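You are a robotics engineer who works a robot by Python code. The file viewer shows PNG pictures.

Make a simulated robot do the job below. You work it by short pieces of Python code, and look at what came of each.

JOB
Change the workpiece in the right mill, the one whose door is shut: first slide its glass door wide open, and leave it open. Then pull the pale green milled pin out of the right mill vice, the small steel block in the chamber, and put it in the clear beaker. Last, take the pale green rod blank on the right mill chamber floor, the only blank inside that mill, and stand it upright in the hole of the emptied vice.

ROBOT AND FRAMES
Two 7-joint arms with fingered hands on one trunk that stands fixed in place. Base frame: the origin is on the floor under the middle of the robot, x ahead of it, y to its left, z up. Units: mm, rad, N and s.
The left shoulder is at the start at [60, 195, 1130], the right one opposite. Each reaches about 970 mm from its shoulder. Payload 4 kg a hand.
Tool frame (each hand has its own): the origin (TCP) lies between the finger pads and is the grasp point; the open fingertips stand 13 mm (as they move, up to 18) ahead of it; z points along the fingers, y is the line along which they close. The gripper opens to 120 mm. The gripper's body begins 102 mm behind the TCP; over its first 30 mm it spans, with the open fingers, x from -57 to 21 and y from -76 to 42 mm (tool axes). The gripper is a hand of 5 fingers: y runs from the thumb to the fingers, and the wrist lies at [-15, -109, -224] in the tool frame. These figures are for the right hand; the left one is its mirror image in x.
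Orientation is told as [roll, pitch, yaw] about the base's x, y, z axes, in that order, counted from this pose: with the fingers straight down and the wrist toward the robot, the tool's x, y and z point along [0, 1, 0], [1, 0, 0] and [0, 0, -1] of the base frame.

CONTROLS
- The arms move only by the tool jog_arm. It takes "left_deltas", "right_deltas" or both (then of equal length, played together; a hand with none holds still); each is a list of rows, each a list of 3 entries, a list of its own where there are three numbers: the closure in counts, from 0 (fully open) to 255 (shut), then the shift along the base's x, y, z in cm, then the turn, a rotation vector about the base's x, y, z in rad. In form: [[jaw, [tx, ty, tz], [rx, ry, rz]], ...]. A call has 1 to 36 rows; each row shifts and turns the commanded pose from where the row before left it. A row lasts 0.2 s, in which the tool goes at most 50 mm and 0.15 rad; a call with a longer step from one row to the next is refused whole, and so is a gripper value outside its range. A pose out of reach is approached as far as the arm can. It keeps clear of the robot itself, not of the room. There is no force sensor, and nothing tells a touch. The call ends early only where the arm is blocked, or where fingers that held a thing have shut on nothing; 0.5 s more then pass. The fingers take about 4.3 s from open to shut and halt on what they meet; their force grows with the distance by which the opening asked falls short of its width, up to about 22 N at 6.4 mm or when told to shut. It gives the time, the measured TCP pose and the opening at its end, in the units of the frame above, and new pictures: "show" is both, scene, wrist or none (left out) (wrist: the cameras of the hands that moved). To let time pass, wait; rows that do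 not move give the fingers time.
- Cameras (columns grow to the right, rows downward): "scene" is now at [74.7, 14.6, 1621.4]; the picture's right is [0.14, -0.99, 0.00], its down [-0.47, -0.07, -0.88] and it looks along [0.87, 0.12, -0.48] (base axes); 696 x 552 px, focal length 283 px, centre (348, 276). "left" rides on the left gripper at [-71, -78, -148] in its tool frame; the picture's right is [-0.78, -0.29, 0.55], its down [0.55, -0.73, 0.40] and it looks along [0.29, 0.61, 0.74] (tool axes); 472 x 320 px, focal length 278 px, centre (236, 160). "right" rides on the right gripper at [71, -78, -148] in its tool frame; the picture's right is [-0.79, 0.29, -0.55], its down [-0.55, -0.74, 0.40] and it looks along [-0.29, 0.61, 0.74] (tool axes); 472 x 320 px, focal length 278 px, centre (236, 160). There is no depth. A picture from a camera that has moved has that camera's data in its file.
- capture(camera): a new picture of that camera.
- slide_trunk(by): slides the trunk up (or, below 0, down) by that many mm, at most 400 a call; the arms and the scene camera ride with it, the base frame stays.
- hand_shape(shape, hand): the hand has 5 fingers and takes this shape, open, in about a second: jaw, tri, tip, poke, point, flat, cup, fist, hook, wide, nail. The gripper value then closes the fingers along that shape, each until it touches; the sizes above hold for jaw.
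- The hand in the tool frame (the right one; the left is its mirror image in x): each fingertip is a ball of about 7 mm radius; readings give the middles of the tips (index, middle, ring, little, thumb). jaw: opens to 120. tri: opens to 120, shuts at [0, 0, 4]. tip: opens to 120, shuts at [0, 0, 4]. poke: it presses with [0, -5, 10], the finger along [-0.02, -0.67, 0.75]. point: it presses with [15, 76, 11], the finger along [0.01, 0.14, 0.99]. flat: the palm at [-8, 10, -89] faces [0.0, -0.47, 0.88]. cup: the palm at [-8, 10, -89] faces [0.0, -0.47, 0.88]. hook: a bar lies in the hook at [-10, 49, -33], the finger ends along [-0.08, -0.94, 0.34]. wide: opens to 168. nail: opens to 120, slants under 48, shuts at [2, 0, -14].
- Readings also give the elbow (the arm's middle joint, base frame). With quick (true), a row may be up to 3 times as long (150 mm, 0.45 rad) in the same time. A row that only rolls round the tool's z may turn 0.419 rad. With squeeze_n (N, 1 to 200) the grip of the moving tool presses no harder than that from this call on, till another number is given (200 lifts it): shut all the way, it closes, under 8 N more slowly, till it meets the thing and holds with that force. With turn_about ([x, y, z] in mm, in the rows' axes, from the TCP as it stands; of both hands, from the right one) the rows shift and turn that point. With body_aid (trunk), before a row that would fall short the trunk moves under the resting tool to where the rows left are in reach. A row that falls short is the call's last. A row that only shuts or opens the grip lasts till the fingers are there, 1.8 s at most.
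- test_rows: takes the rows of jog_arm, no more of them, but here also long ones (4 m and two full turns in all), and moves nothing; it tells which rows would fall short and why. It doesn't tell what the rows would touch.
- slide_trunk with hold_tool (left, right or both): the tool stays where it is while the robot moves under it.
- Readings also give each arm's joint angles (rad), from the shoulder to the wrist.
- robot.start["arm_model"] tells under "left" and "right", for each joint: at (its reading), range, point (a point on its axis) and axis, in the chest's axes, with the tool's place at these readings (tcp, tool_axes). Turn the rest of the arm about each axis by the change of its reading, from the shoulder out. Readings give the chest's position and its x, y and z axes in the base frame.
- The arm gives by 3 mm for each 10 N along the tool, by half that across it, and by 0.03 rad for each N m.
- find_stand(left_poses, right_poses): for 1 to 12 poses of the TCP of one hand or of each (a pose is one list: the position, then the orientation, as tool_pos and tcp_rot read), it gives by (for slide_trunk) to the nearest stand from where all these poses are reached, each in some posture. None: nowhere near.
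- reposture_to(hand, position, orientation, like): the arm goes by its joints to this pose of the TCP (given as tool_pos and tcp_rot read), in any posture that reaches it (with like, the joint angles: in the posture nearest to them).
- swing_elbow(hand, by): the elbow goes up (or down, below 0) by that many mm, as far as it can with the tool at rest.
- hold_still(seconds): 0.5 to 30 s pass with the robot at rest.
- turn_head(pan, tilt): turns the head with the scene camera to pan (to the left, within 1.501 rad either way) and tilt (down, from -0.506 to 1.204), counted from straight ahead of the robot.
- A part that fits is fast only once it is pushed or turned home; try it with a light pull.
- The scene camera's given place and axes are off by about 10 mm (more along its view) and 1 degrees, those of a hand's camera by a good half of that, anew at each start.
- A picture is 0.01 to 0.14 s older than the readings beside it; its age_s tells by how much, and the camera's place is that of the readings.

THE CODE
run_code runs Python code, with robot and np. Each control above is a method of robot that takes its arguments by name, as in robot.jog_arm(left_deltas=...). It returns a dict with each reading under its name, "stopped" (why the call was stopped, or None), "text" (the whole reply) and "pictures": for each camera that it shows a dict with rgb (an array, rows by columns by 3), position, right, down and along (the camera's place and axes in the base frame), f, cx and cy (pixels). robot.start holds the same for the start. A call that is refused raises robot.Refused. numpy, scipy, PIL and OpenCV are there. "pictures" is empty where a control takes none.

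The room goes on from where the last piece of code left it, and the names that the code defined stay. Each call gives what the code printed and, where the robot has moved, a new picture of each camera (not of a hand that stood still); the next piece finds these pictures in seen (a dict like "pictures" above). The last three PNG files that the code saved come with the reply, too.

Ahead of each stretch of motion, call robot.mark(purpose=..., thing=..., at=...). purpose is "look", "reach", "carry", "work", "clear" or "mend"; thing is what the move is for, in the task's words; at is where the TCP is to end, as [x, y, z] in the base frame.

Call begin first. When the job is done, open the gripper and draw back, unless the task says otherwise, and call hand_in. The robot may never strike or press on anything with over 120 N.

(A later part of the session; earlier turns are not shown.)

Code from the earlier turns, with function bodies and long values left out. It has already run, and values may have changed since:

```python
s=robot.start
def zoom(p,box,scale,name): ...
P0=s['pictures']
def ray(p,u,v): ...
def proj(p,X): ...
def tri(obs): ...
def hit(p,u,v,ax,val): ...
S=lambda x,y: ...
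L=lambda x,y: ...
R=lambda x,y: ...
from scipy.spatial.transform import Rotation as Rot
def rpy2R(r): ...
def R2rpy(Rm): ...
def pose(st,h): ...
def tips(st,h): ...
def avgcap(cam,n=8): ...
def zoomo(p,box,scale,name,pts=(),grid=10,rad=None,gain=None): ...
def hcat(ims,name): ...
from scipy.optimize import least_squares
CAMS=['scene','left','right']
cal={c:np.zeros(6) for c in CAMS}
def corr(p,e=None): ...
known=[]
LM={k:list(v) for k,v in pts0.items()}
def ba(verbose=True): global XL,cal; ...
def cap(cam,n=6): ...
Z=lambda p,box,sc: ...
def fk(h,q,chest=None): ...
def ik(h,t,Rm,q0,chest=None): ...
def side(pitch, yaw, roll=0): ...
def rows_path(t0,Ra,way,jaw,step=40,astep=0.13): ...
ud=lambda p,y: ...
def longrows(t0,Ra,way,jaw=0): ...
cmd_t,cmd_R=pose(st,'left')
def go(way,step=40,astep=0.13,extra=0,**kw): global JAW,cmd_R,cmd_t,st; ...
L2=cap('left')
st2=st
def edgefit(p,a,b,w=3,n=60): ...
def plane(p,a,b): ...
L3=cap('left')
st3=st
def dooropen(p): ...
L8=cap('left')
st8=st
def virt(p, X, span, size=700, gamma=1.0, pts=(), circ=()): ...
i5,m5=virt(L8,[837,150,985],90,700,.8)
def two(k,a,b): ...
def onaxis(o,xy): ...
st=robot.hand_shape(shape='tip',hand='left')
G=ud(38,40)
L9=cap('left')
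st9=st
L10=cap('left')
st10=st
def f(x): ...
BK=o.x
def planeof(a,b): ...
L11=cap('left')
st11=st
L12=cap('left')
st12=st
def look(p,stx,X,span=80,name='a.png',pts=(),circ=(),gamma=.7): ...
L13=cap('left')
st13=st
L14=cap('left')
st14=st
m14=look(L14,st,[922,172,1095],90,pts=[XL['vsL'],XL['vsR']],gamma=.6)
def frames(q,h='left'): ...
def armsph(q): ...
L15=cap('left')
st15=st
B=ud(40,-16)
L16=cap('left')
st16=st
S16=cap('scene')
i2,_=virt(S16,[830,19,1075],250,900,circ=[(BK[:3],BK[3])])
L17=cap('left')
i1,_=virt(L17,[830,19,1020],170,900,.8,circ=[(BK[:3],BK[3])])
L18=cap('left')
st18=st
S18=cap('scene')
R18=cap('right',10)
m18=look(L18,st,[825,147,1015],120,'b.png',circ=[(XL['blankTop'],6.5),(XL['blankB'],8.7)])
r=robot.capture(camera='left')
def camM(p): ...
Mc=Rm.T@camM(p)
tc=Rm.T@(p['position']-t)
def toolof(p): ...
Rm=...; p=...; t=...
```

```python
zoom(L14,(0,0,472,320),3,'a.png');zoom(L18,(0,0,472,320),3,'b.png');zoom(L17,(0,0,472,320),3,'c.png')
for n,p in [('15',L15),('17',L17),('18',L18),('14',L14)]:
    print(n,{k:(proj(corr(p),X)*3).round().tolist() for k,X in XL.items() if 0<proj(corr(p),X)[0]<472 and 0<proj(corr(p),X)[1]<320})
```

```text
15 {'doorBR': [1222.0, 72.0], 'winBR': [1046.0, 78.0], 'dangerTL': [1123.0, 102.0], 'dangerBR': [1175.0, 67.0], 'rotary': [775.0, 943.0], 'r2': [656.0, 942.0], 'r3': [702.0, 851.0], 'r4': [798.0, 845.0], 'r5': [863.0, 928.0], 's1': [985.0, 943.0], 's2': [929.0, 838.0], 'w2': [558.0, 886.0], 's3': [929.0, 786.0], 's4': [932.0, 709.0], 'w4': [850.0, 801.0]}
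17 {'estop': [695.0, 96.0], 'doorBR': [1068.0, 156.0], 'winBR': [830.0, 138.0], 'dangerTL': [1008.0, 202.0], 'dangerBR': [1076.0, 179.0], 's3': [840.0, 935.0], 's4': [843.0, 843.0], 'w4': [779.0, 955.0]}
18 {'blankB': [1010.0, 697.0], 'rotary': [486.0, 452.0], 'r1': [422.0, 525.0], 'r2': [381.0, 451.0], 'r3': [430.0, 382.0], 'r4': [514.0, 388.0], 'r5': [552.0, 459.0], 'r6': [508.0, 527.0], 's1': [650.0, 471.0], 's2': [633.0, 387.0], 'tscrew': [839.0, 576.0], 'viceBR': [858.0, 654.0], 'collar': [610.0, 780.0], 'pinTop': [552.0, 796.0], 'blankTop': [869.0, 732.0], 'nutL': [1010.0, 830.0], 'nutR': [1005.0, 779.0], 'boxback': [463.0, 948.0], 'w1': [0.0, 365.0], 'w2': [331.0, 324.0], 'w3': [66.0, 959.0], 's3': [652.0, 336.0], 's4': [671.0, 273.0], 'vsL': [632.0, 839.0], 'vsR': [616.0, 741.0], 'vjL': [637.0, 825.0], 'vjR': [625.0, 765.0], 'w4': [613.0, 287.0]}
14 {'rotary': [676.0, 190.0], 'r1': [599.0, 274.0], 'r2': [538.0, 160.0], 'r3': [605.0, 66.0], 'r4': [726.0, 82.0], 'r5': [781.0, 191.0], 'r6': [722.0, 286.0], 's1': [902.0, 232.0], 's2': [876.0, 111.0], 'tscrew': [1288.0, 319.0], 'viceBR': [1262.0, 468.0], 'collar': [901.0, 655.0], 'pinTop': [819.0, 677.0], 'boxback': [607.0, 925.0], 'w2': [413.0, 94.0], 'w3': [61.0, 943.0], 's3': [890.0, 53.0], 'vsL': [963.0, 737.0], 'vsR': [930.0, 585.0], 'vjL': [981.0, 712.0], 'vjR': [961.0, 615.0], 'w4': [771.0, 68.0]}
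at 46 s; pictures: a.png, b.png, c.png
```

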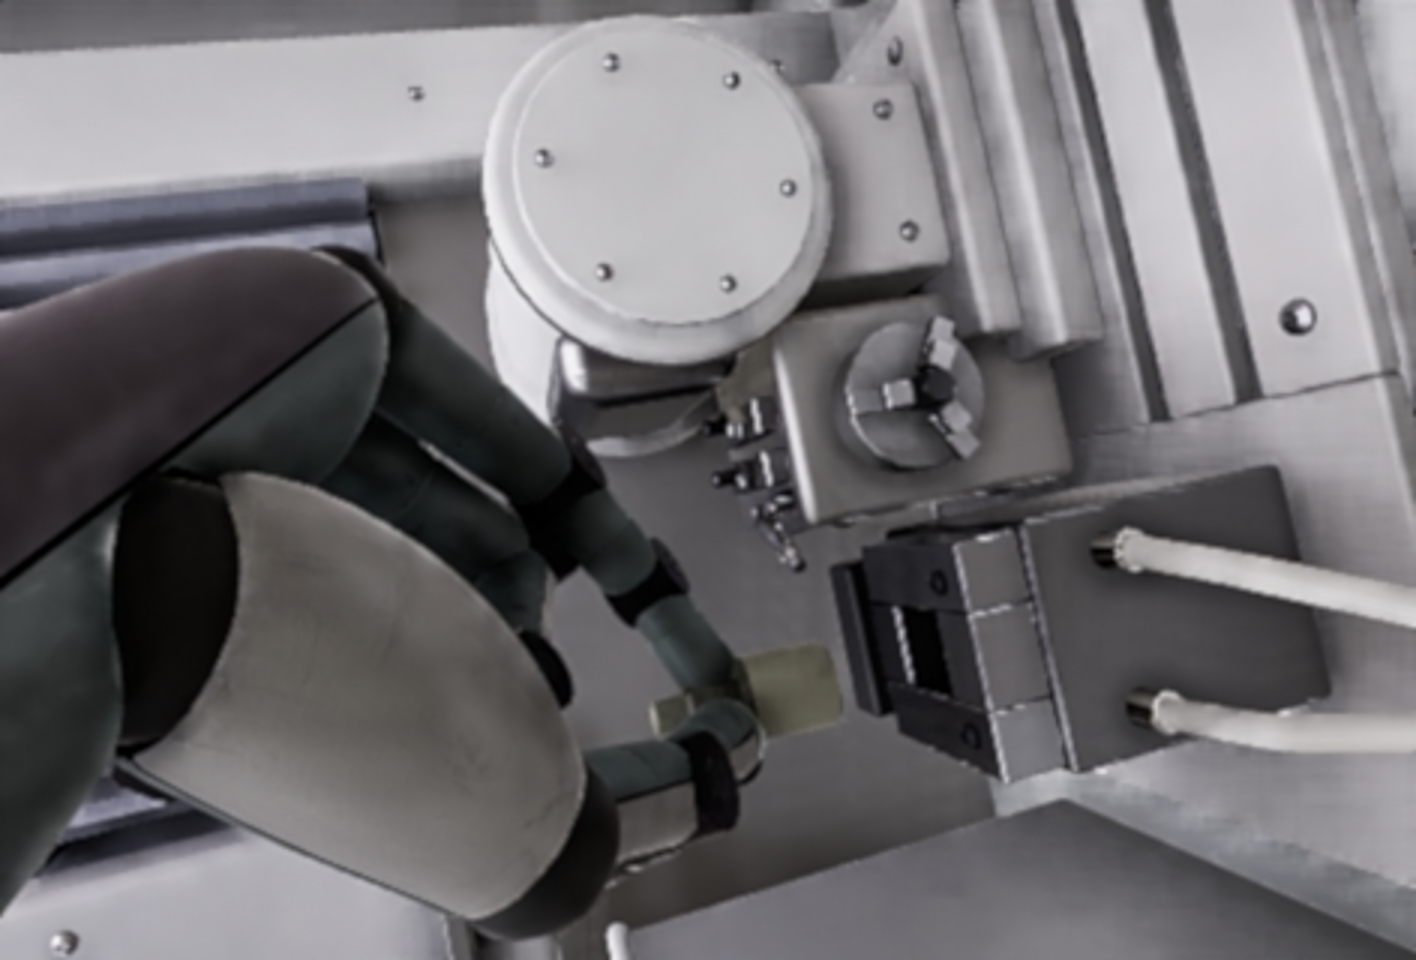

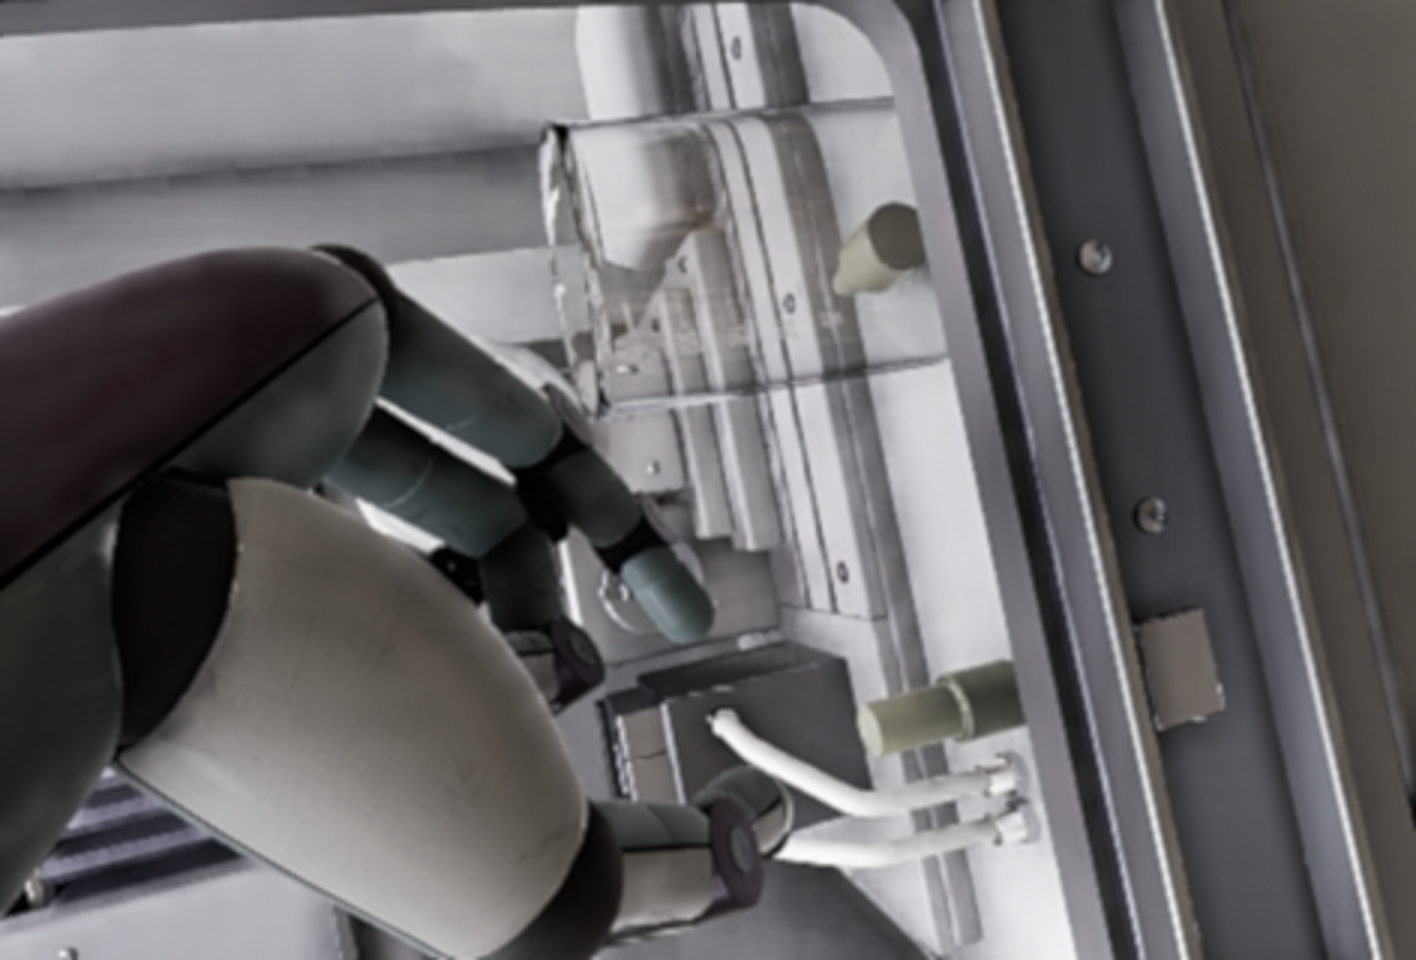

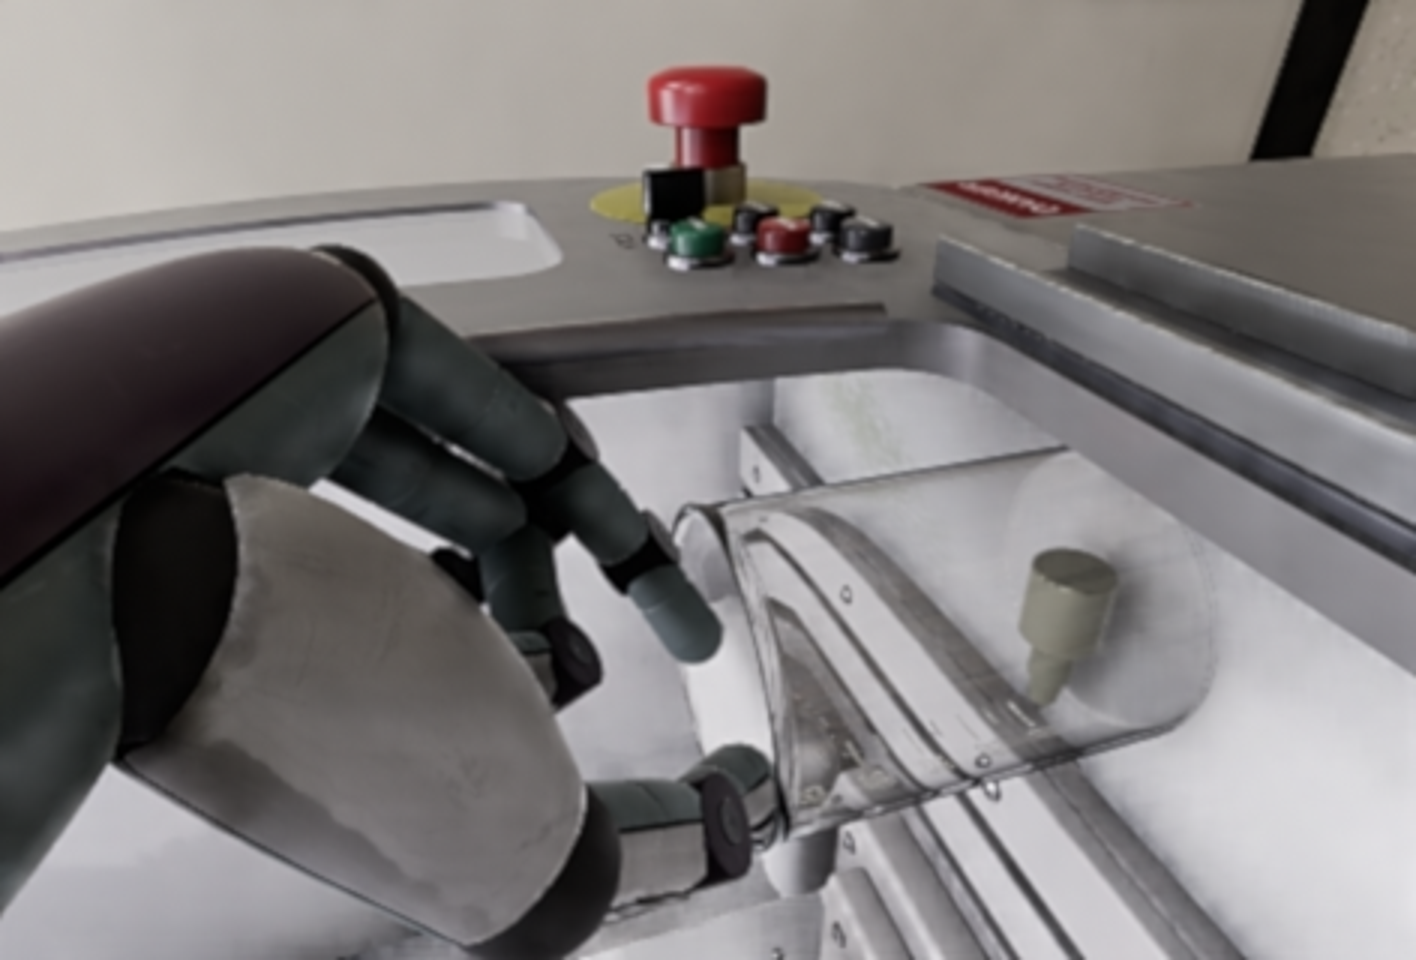

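```python
l=Z(L14,(0,0),3)
for k,xy in {'r1':(603,271),'r2':(543,157),'r3':(611,62),'r4':(731,79),'r5':(787,188),'r6':(728,284),'s1':(908,231),'s2':(882,108),'tscrew':(1297,316),'viceBR':(1277,465),'w2':(416,93),'s3':(895,50),'w3':(64,942)}.items(): LM[k].append(l(*xy))
LM['vsL'].append(m14(252,708));LM['vsR'].append(m14(577,739));LM['vjL'].append(m14(290,761));LM['vjR'].append(m14(494,782))
l=Z(L15,(0,0),3)
for k,xy in {'r2':(655,942),'r3':(701,850),'r4':(796,843),'r5':(861,926),'s1':(984,942),'s2':(928,836),'s3':(927,786),'s4':(935,708),'w4':(849,801)}.items(): LM[k].append(l(*xy))
LM['t3']=[l(840,370),Z(L8,(0,0),3)(1091,53),Z(L17,(0,0),3)(756,471),Z(L18,(0,0),3)(736,48)]
l=Z(L17,(0,0),3);LM['s3'].append(l(839,935));LM['s4'].append(l(848,842))
l=Z(L18,(0,0),3);LM['s1'].append(l(653,467));LM['tscrew'].append(m18(764,481));LM['viceBR'].append(m18(606,433));LM['blankTop'].append(m18(462,439))
LM['footTop']=[m18(462,603),m5(368,347)]
for k in ('nutL','nutR','dangerTL','dangerBR','rotary'): LM.pop(k,None)
tcn=np.array([-71,-78,-148.])
stof={id(p):sx for p,sx in [(P0['left'],s),(L2,st2),(L3,st3),(L8,st8),(L9,st9),(L10,st10),(L11,st11),(L12,st12),(L13,st13),(L14,st14),(L15,st15),(L16,st16),(L18,st18)]}
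allp=[P0['left'],L2,L3,L8,L9,L10,L11,L12,L13,L14,L15,L16,L18]
tcm=np.mean([pose(stof[id(p)],'left')[1].T@(p['position']-pose(stof[id(p)],'left')[0]) for p in allp],0)
Mc=Rot.from_matrix([pose(stof[id(p)],'left')[1].T@camM(p) for p in allp]).mean().as_matrix();tc=tcm;print(tc)
def avgpose(p,sx):
    if p.get('avg'): return
    t,Rm=pose(sx,'left');M=Rot.from_matrix([Rm@Mc,camM(p)]).mean().as_matrix()
    p['position']=(p['position']+t+Rm@tc)/2;p['right'],p['down'],p['along']=M.T;p['avg']=True
# fingertips in the tool frame
TOOL=dict(position=tc,right=Mc[:,0],down=Mc[:,1],along=Mc[:,2],f=277.8,cx=236.,cy=160.,cam='left',fixed=True)
known2=[]
for p,u,v,X,sg in known:
    if p['cam']=='left':
        t,Rm=pose(stof[id(p)],'left');known2.append((TOOL,u,v,Rm.T@(X-t),sg))
    else: known2.append((p,u,v,X,sg))
for p in allp: avgpose(p,stof[id(p)])
from scipy.sparse import lil_matrix
def corr(p,e=None,d=None):
    e=cal[p['cam']] if e is None else e
    d=p.get('d',np.zeros(6)) if d is None else d
    e=e+d;M=camM(p);M2=M@Rot.from_rotvec(e[3:]).as_matrix()
    q=dict(p);q['position']=np.array(p['position'])+M@e[:3];q['right'],q['down'],q['along']=M2.T
    return q
def toolfit(p): return toolof(corr(p,np.zeros(6)))
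def ba2(show=()):
    global cal,XL
    names=[k for k in LM if len(LM[k])>1]
    pics=list({id(o[0]):o[0] for k in names for o in LM[k]}.values());pi={id(p):i for i,p in enumerate(pics)}
    n0=18+6*len(pics)
    x0=np.concatenate([cal[c] for c in CAMS]+[p.get('d',np.zeros(6)) for p in pics]+[tri([(corr(p),u,v) for p,u,v in LM[k]])[0] for k in names])
    def f(x):
        e={c:x[6*i:6*i+6] for i,c in enumerate(CAMS)};r=[]
        C={id(p):corr(p,e[p['cam']],x[18+6*i:24+6*i]) for i,p in enumerate(pics)};C[id(TOOL)]=corr(TOOL,e['left'])
        for c in CAMS: r.append(e[c]/(np.array([7,7,12,.012,.012,.012])*(1 if c=='scene' else .55)))
        r.append((x[18:n0].reshape(-1,6)/[.5,.5,.5,.001,.001,.001]).ravel())
        for p,u,v,X,sg in known2: r.append((proj(C[id(p)],X)-[u,v])/sg)
        for j,k in enumerate(names):
            sg=.3 if (k[0] in 'rsw' and k[1].isdigit()) or k in('tscrew','t3','blankTop','collar','pinTop','vsL','vsR') else .6
            for p,u,v in LM[k]: r.append((proj(C[id(p)],x[n0+3*j:n0+3+3*j])-[u,v])/sg)
        return np.concatenate(r)
    o=least_squares(f,x0,loss='soft_l1',f_scale=1.5,x_scale=np.r_[[1,1,1,.002,.002,.002]*(3+len(pics)),np.ones(3*len(names))],max_nfev=12)
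    cal={c:o.x[6*i:6*i+6] for i,c in enumerate(CAMS)}
    for i,p in enumerate(pics): p['d']=o.x[18+6*i:24+6*i]
    XL={k:o.x[n0+3*j:n0+3+3*j] for j,k in enumerate(names)}
    sd=np.sqrt(np.diag(np.linalg.inv(o.jac.T@o.jac)))
    print('left',cal['left'][:3].round(1),np.degrees(cal['left'][3:]).round(2),sd[6:9].round(1),'cost',o.cost,len(o.fun))
    for j,k in enumerate(names):
        if k in show: print(k,XL[k].round(1),sd[n0+3*j:n0+3+3*j].round(1),[np.round(proj(corr(p),XL[k])-[u,v],1).tolist() for p,u,v in LM[k]])
ba2(['collar','pinTop','vsL','vsR','vjL','vjR','blankTop','blankB','footTop','tscrew','r3'])
print(toolfit(L18)[0],cmd_t,toolfit(L10)[0],toolfit(L14)[0])
zv=(XL['vjL'][2]+XL['vjR'][2])/2
for n,xy in {'FL':(337,697),'FR':(525,714),'BL':(385,615),'BR':(555,630)}.items(): print(n,hit(corr(L14),*m14(*xy)[1:],2,zv))
```

```text
[ -70.211  -77.372 -147.628]
left [ 2.8 -1.5  7.4] [ 0.75  0.27 -0.4 ] [0.5 0.5 0.6] cost 430.91450252961124 546
blankB [826.8 146.9 975.6] [4.7 1.  5.3] [[-0.3, -0.2], [-0.2, 0.0], [-0.0, 0.1], [-0.1, 0.6], [-0.0, 0.2]]
r3 [ 946.2   23.  1112.1] [1.  0.6 0.5] [[0.2, 0.3], [-0.2, -0.0], [-0.1, 0.1], [-0.1, -0.1], [0.1, -0.1], [-0.1, 0.0], [0.0, 0.0]]
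tscrew [888.2 115.6 992.7] [1.1 0.4 1. ] [[0.1, -0.4], [-0.1, 0.1], [-0.3, -0.2], [0.0, -0.0], [0.1, 0.1], [0.1, 0.3]]
collar [ 921.   172.  1076.7] [1.4 0.5 0.7] [[-0.2, -0.2], [0.1, 0.0], [0.1, -0.1], [-0.1, 0.2], [-0.0, 0.0], [0.1, 0.1]]
pinTop [ 921.3  172.1 1096.4] [1.4 0.5 0.6] [[0.2, 0.1], [-0.2, -0.0], [-0.0, -0.0]]
blankTop [ 827.1  146.9 1017. ] [1.  0.5 1. ] [[-0.1, 0.0], [-0.1, -0.0], [0.1, 0.1], [-0.1, -0.3]]
vsL [ 904.7  187.  1074. ] [1.3 0.6 0.7] [[0.2, 0.0], [-0.2, 0.0], [-0.0, 0.1], [-0.0, -0.1]]
vsR [ 908.1  155.7 1073.2] [1.4 0.5 0.8] [[0.1, 0.0], [-0.1, 0.0], [-0.0, -0.1], [0.0, 0.1]]
vjL [ 898.9  180.9 1072.1] [2.4 1.  1.2] [[0.2, 0.2], [0.1, 0.1], [-0.2, -0.2]]
vjR [ 899.2  161.3 1072.4] [2.2 0.7 1.1] [[-0.1, 0.1], [0.0, 0.4], [0.0, 0.1], [-0.0, -0.4]]
footTop [828.5 147.4 991.7] [1.9 0.8 1.6] [[0.1, -0.1], [-0.2, 0.2]]
[ 793.766  119.737 1063.267] [ 798.  120. 1060.] [ 920.837  168.868 1090.626] [ 916.268  168.836 1124.191]
FL [ 912.613  181.019 1072.257]
FR [ 913.83   162.011 1072.257]
BL [ 933.688  182.429 1072.257]
BR [ 934.602  163.435 1072.257]
at 46 s; pictures: none, as the robot has not moved
```

```python
nm={id(v):k for k,v in list(globals().items()) if isinstance(v,dict) and 'rgb' in v and k not in('p','c')}
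def report():
    for k in XL:
        for p,u,v in LM[k]:
            e=proj(corr(p),XL[k])-[u,v]
            if np.abs(e).max()>.8: print(k,nm.get(id(p),p['cam']),e.round(1))
    for p in {id(o[0]):o[0] for k in XL for o in LM[k]}.values(): print(nm.get(id(p),p['cam']),(p['d']/[.5,.5,.5,.001,.001,.001]).round(1))
    print([np.round(proj(corr(p),X)-[u,v],1).tolist() for p,u,v,X,sg in known2])
report()
```

```text
winBR right [-0.  -0.9]
handleB L2 [-0.9  0.1]
handleB S1 [-0.4  0.9]
handleB scene [0.2 1.1]
swTL L2 [ 1.1 -0.1]
swTL S1 [ 0.3 -1.5]
s1 L18 [0.3 0.9]
t3 L15 [19.1  5.4]
t3 L8 [14.8 -1.7]
t3 L17 [-0.   1.4]
t3 L18 [-29.2  -0.6]
scene [ 0.2 -0.2  0.1  0.2  0.1 -0.4]
left [-0.1  0.1 -0.1  0.   0.  -0.5]
right [ 0.  -0.1 -0.2 -0.   0.  -0.1]
S1 [-0.2  0.1 -0.1 -0.1 -0.3  0.1]
L2 [-0.4  0.2  0.1 -0.  -0.1  0. ]
L8 [-0.3 -0.2 -1.4  0.3 -0.   0.1]
S5 [-0.1 -0.1 -0.   0.1 -0.   0.1]
L5 [ 0.   0.4 -0.7 -0.3  0.2  0.2]
L3 [ 1.  -0.5  0.1  0.3  0.5 -0.1]
L9 [ 0.5 -0.1  0.2  0.6  0.1  0.1]
L10 [-0.3 -0.6 -0.  -0.4 -0.3 -0.2]
L14 [-0.6 -0.   1.2 -0.2 -0.5  0.2]
L15 [1.5 1.3 1.1 0.  0.3 1. ]
L18 [-2.8 -0.8 -5.5 -0.1 -0.1 -0.8]
left [-0.1  0.3  0.1 -0.6 -0.2  0. ]
right [-0.  0.  0. -0. -0. -0.]
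S6 [ 0.1  0.1 -0.  -0.3  0.2  0.1]
L17 [ 0.2  1.1  1.6  0.2  0.1 -0.2]
[[1.4, 0.4], [1.0, 0.4], [1.4, 0.8], [0.8, 0.8], [-2.1, 2.0], [-0.8, 0.0], [-0.8, -1.3], [0.6, -1.0], [-0.1, -0.9], [1.4, -1.9], [1.2, -1.6], [0.2, 0.3], [-0.3, -1.2], [-0.5, -0.7], [-0.6, 0.3], [1.4, 0.3], [0.4, 0.1], [-0.8, -0.7], [0.9, -0.1], [0.2, 0.2], [0.2, -0.6]]
at 46 s; pictures: none, as the robot has not moved
```

```python
o_=LM.pop('t3');LM['t3']=[o_[1],o_[3]]
ba2();ba2(['collar','pinTop','vsL','vsR','vjL','vjR','blankTop','blankB','footTop','tscrew','r3','t3']);report()
print(toolfit(L18)[0],cmd_t,toolfit(L10)[0],toolfit(L14)[0])
zv=(XL['vjL'][2]+XL['vjR'][2])/2
for n,xy in {'FL':(337,697),'FR':(525,714),'BL':(385,615),'BR':(555,630)}.items(): print(n,hit(corr(L14),*m14(*xy)[1:],2,zv))
```

```text
left [ 2.6 -2.1  7.3] [ 0.66  0.32 -0.45] [0.5 0.5 0.5] cost 64.38036687851358 542
left [ 2.6 -2.1  7.3] [ 0.66  0.32 -0.45] [0.5 0.5 0.5] cost 64.38036687785527 542
blankB [826.3 146.3 975.6] [4.6 1.  5.3] [[-0.2, -0.1], [-0.2, 0.0], [-0.0, 0.0], [-0.1, 0.5], [-0.0, 0.1]]
r3 [ 945.8   22.8 1112.1] [0.9 0.5 0.5] [[0.2, 0.3], [-0.2, -0.0], [-0.1, 0.1], [-0.1, -0.1], [0.1, -0.2], [-0.1, 0.0], [0.2, 0.1]]
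tscrew [887.5 115.2 992.8] [0.9 0.4 0.9] [[0.2, -0.4], [-0.1, 0.1], [-0.3, -0.1], [0.0, 0.0], [0.1, 0.2], [-0.1, -0.0]]
collar [ 920.2  171.6 1076.7] [1.3 0.5 0.7] [[-0.2, -0.2], [0.2, 0.0], [0.1, -0.1], [-0.0, 0.1], [-0.0, 0.0], [0.1, 0.1]]
pinTop [ 920.5  171.7 1096.4] [1.3 0.5 0.6] [[0.2, 0.1], [-0.2, -0.0], [-0.0, -0.1]]
blankTop [ 826.7  146.3 1016.9] [0.8 0.5 0.8] [[0.0, 0.0], [-0.0, 0.0], [0.0, 0.1], [-0.1, -0.1]]
vsL [ 903.9  186.5 1074. ] [1.3 0.6 0.7] [[0.2, 0.0], [-0.2, 0.0], [-0.0, 0.1], [-0.0, -0.1]]
vsR [ 907.3  155.3 1073.2] [1.4 0.5 0.7] [[0.1, 0.1], [-0.1, 0.1], [-0.0, -0.2], [0.0, 0.1]]
vjL [ 898.   180.4 1072.2] [2.4 1.  1.2] [[0.2, 0.2], [0.0, 0.1], [-0.2, -0.2]]
vjR [ 898.3  160.9 1072.5] [2.1 0.7 1.1] [[-0.0, 0.1], [0.1, 0.4], [-0.0, 0.1], [0.0, -0.4]]
footTop [827.1 146.5 992.5] [1.8 0.8 1.4] [[0.0, 0.0], [-0.0, -0.0]]
t3 [896.6 -64.4 992.4] [1.5 1.  1.1] [[0.0, -0.0], [-0.0, 0.0]]
winBR right [ 0.  -0.9]
handleB S1 [-0.4  1. ]
handleB scene [0.2 1.2]
swTL L2 [ 1.1 -0.2]
swTL S1 [ 0.4 -1.5]
scene [ 0.3 -0.2  0.1  0.2  0.3 -0.4]
left [-0.1  0.  -0.2  0.2  0.  -0.4]
right [ 0.1 -0.1 -0.1 -0.   0.1 -0.1]
S1 [-0.2  0.1 -0.1 -0.2 -0.3  0.2]
L2 [-0.4  0.3  0.1 -0.1 -0.1  0.1]
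L8 [-0.2 -0.3 -0.7  0.4  0.1 -0.2]
S5 [-0.1 -0.1  0.   0.2 -0.2  0. ]
L5 [ 0.1  0.2 -0.4 -0.2  0.2  0.2]
L3 [ 1.3 -0.4  0.1  0.2  0.6 -0.1]
L9 [ 0.6 -0.  -0.1  0.7  0.4  0. ]
L10 [-0.1 -0.4 -0.6 -0.2 -0.2  0. ]
L14 [-0.4  0.1  0.8 -0.1 -0.3  0.2]
L15 [ 0.6  0.3  0.3 -0.1  0.1  0. ]
L18 [-1.3  0.2  0.2 -0.3 -0.6 -0. ]
left [-0.1  0.2  0.1 -0.5 -0.1  0. ]
right [-0.1  0.  -0.   0.  -0.1 -0. ]
S6 [ 0.1  0.1 -0.  -0.3  0.2  0.1]
L17 [-0.2 -0.5  0.4  0.4 -0.1  0. ]
[[1.4, 0.3], [1.0, 0.3], [1.4, 0.6], [0.7, 0.6], [-2.1, 1.9], [-0.9, 0.1], [-0.8, -1.2], [0.6, -0.9], [-0.2, -0.8], [1.2, -1.6], [1.2, -1.1], [0.2, 0.7], [-0.3, -0.8], [-0.5, -0.7], [-0.7, 0.3], [1.2, 0.3], [0.3, 0.6], [-0.8, -0.2], [0.9, 0.4], [0.2, 0.7], [0.2, -0.0]]
[ 796.428  120.432 1062.134] [ 798.  120. 1060.] [ 920.555  168.953 1090.603] [ 916.004  168.93  1124.131]
FL [ 911.621  180.536 1072.34 ]
FR [ 912.887  161.584 1072.34 ]
BL [ 932.601  181.967 1072.34 ]
BR [ 933.566  163.033 1072.34 ]
at 46 s; pictures: none, as the robot has not moved
```

```python
robot.mark(purpose='reach',thing='pale green rod blank',at=[824.5,144,1008.5])
go([([815,134.5,1020],G,195,15),([826.2,143.8,1006.3],G,195,7)])
L19=cap('left');st19=st;avgpose(L19,st19)
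def look2(p,sx,X,span,size=900,pts=(),circ=(),gamma=.7):
    t,Rm=toolfit(p);T=[t+Rm@np.array(x) for x in sx['left_fingertips']];mid=t+Rm@[0,-.3,4];print('pinch point',mid)
    return virt(p,X,span,size,gamma,pts=list(pts)+[mid],circ=[(T[0],7,[0,0,0]),(T[4],7,[0,0,0])]+list(circ))
im,m19=look2(L19,st,[826,146,1002],75,circ=[(XL['blankTop'],6.5),(XL['footTop'],8.5)]);im.save('a.png')
zoom(L19,(0,0,472,320),3,'b.png')
```

```text
rows 7 stopped None t 48.0 tcp [ 823.1  144.5 1008.4] err [-3.1  0.7  2.1] [ 0.    -0.003 -0.005] gap 28.5
 q [0.503, 1.094, 0.894, 1.639, -2.492, 0.771, 0.447] elbow [357.7, 363.3, 1215.6] chest [2.1, -0.5, 1129.9]
 tips [[-0.4, 21.4, 5.2], [8.3, -7.9, -55.9], [24.1, -10.2, -66.5], [37.3, -9.3, -72.9], [0.1, -21.7, 3.5]]
pinch point [ 825.648  146.686 1005.354]
at 48 s; pictures: scene, left, a.png, b.png
```

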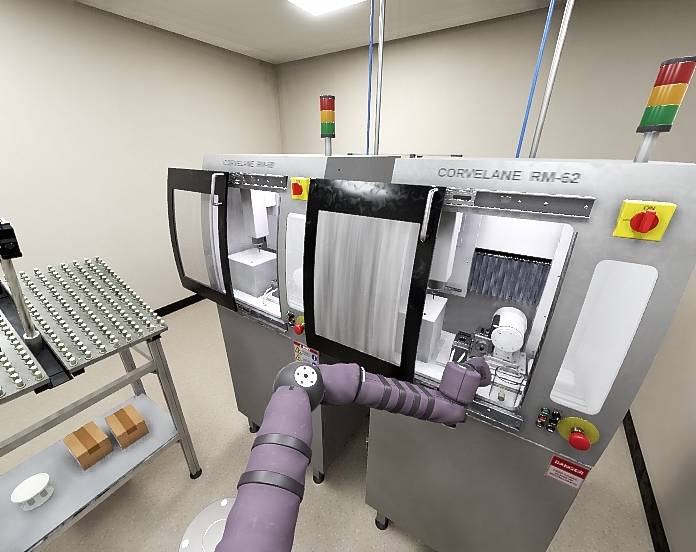

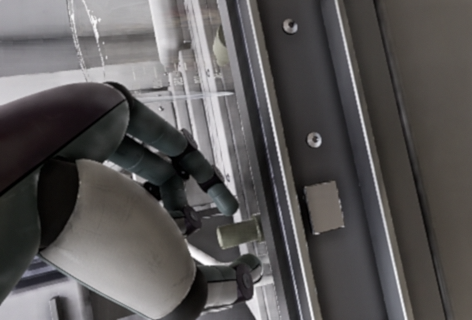

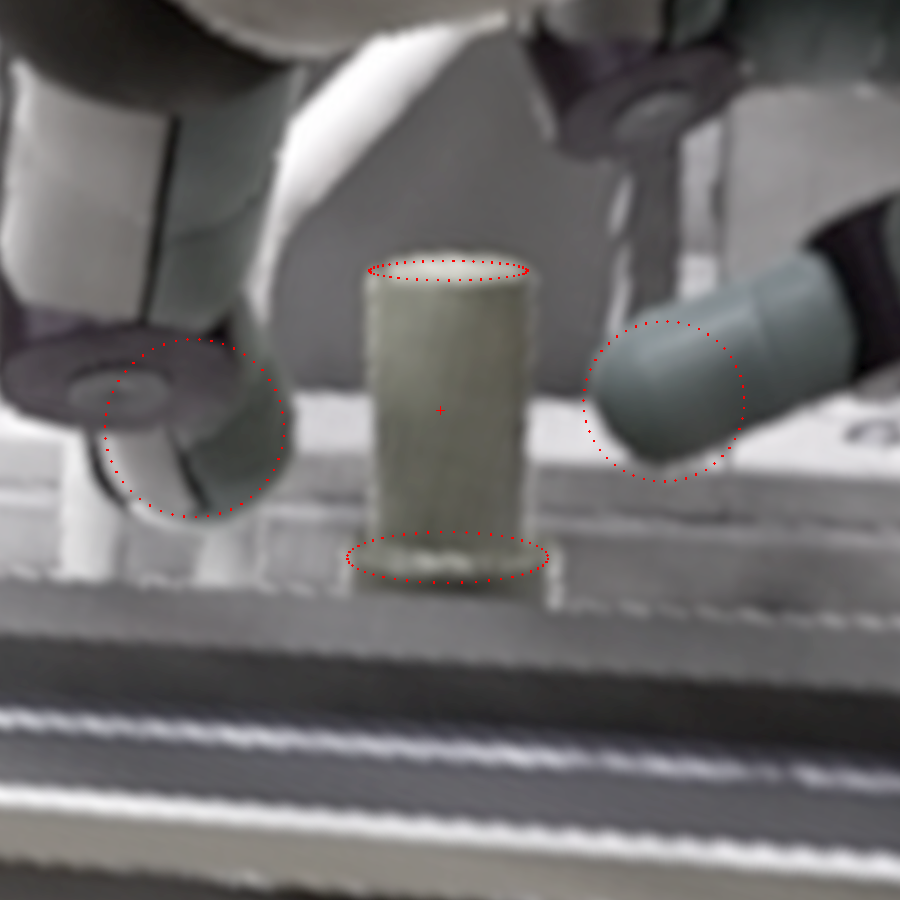

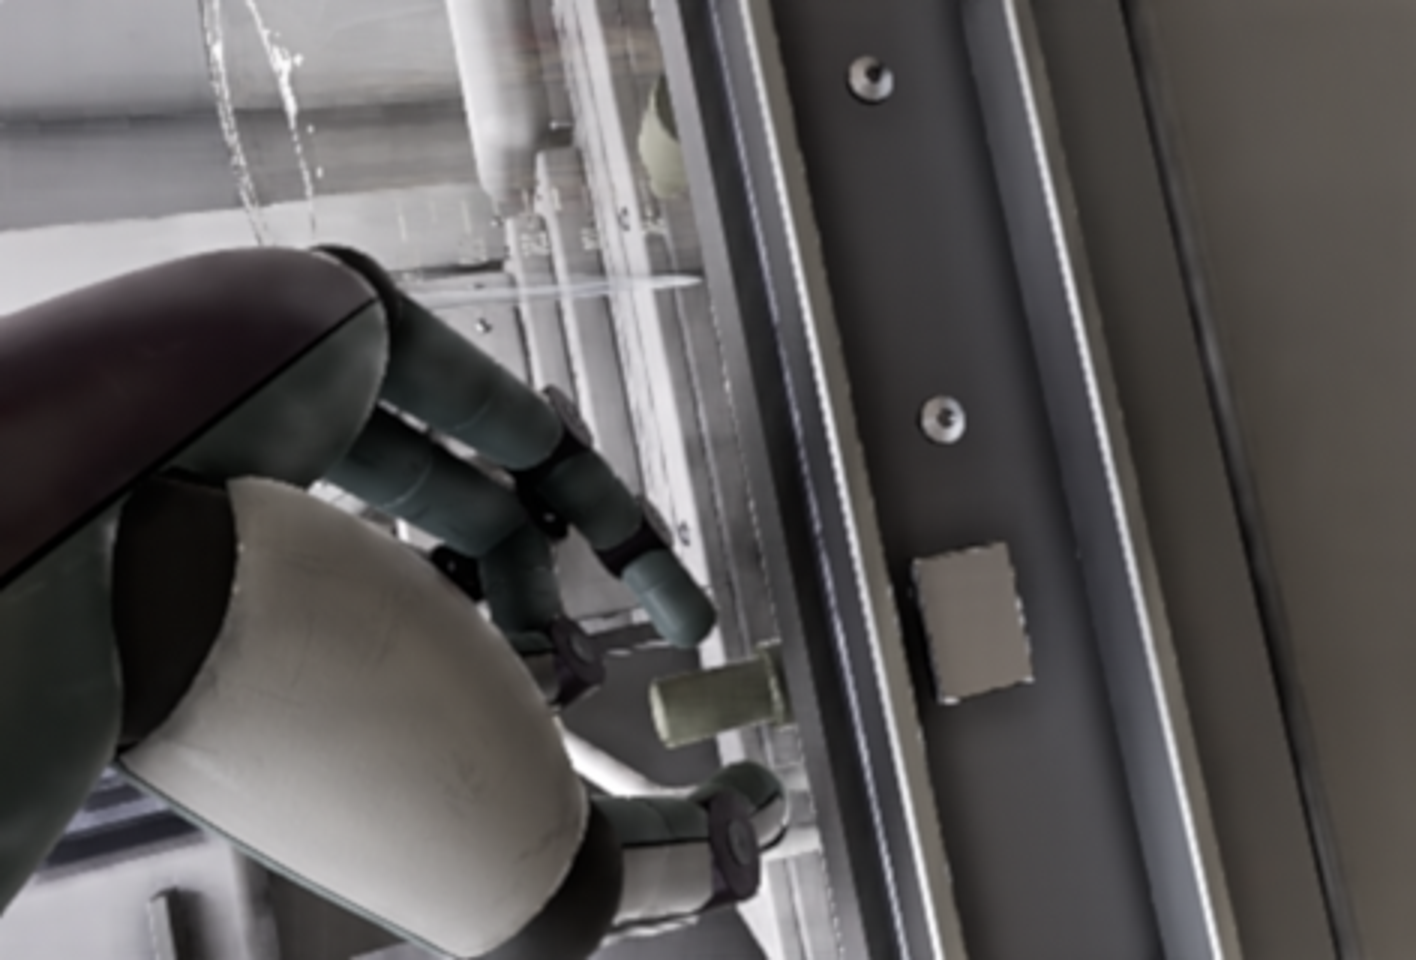

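```python
c0=cmd_t+[0.8,-0.2,0.3]
go([(c0,G,212),(c0,G,255)],squeeze_n=6)
L20=cap('left');st20=st;avgpose(L20,st20)
im,m20=look2(L20,st,[826,146,1002],75,circ=[(XL['blankTop'],6.5),(XL['footTop'],8.5)]);im.save('a.png')
```

```text
rows 2 stopped None t 50.2 tcp [ 824.7  144.8 1008.8] err [-2.3  1.2  2.2] [ 0.    -0.003 -0.005] gap 11.6
 q [0.501, 1.093, 0.894, 1.637, -2.489, 0.771, 0.445] elbow [357.7, 363.3, 1215.6] chest [2.2, -0.5, 1129.9]
 tips [[-0.3, 12.5, 3.9], [7.6, -6.3, -63.7], [24.1, -9.6, -72.6], [36.9, -8.8, -78.2], [-0.4, -10.7, 2.3]]
pinch point [ 826.629  146.308 1006.398]
at 50 s; pictures: scene, left, a.png
```

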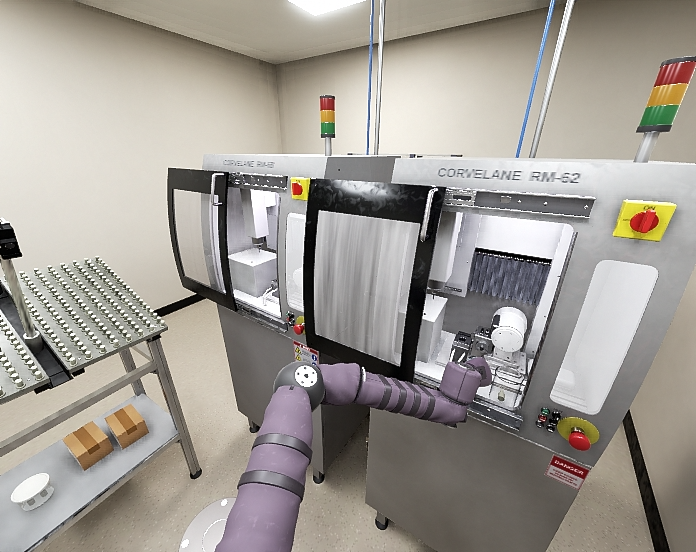

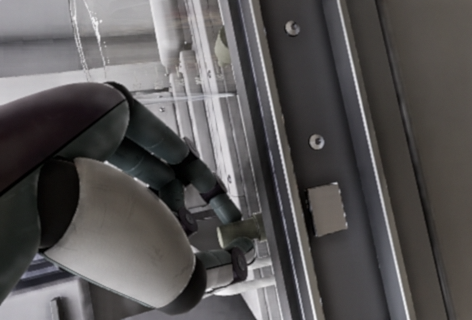

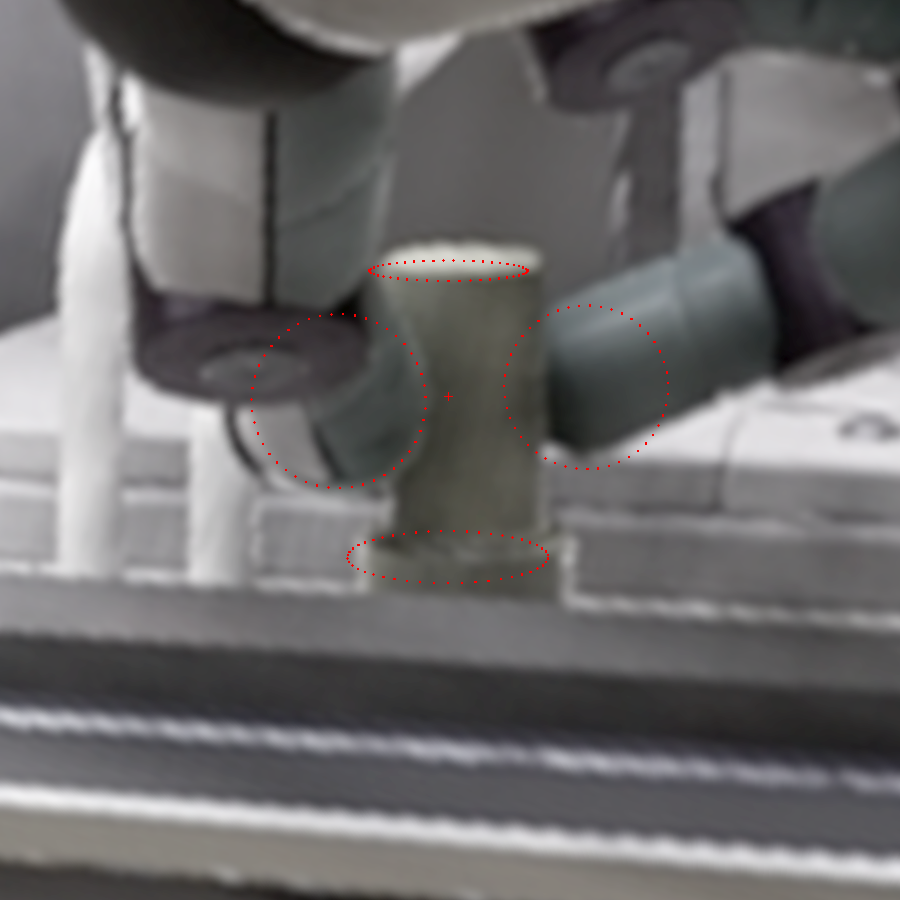

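```python
robot.mark(purpose='carry',thing='pale green rod blank',at=[918,170.6,1092])
go([(cmd_t+[0,0,12],G,255,6.1),([828,143,1068],G,255,13),([850,150,1108],G,255,16),([892,162,1119],G,255,15),([920.5,170.2,1111],G,255,8)])
L21=cap('left');st21=st;avgpose(L21,st21);S21=cap('scene');R21=cap('right')
HOLE=np.array([920.8,171.7,1072.3])
im,m21=look2(L21,st,[921,172,1092],80,1000,pts=[XL['vsL'],XL['vsR'],HOLE],circ=[(HOLE,9.5)]);im.save('a.png')
zoom(L21,(0,0,472,320),3,'b.png')
ims=[]
for p in [L19,L20,L21]:
    t,Rm=toolfit(p);X=t+Rm@[0,0,4]
    ims.append(virt(p,X-[0,0,8],55,600,.6,pts=[X])[0])
hcat(ims,'c.png')
```

```text
rows 17 stopped None t 54.1 tcp [ 918.   168.9 1112.5] err [-2.5 -1.3  1.5] [-0.     0.    -0.007] gap 9.6
 q [0.262, 1.1, 0.881, 1.121, -1.965, 0.651, -0.093] elbow [380.9, 295.5, 1240.1] chest [3.0, 0.4, 1129.8]
 tips [[-0.1, 12.2, 4.3], [8.0, -5.8, -70.5], [23.5, -5.8, -77.9], [38.1, -7.3, -83.2], [-0.3, -11.3, 4.0]]
pinch point [ 920.59   171.039 1109.707]
at 54 s; pictures: scene, left, a.png, b.png, c.png
```

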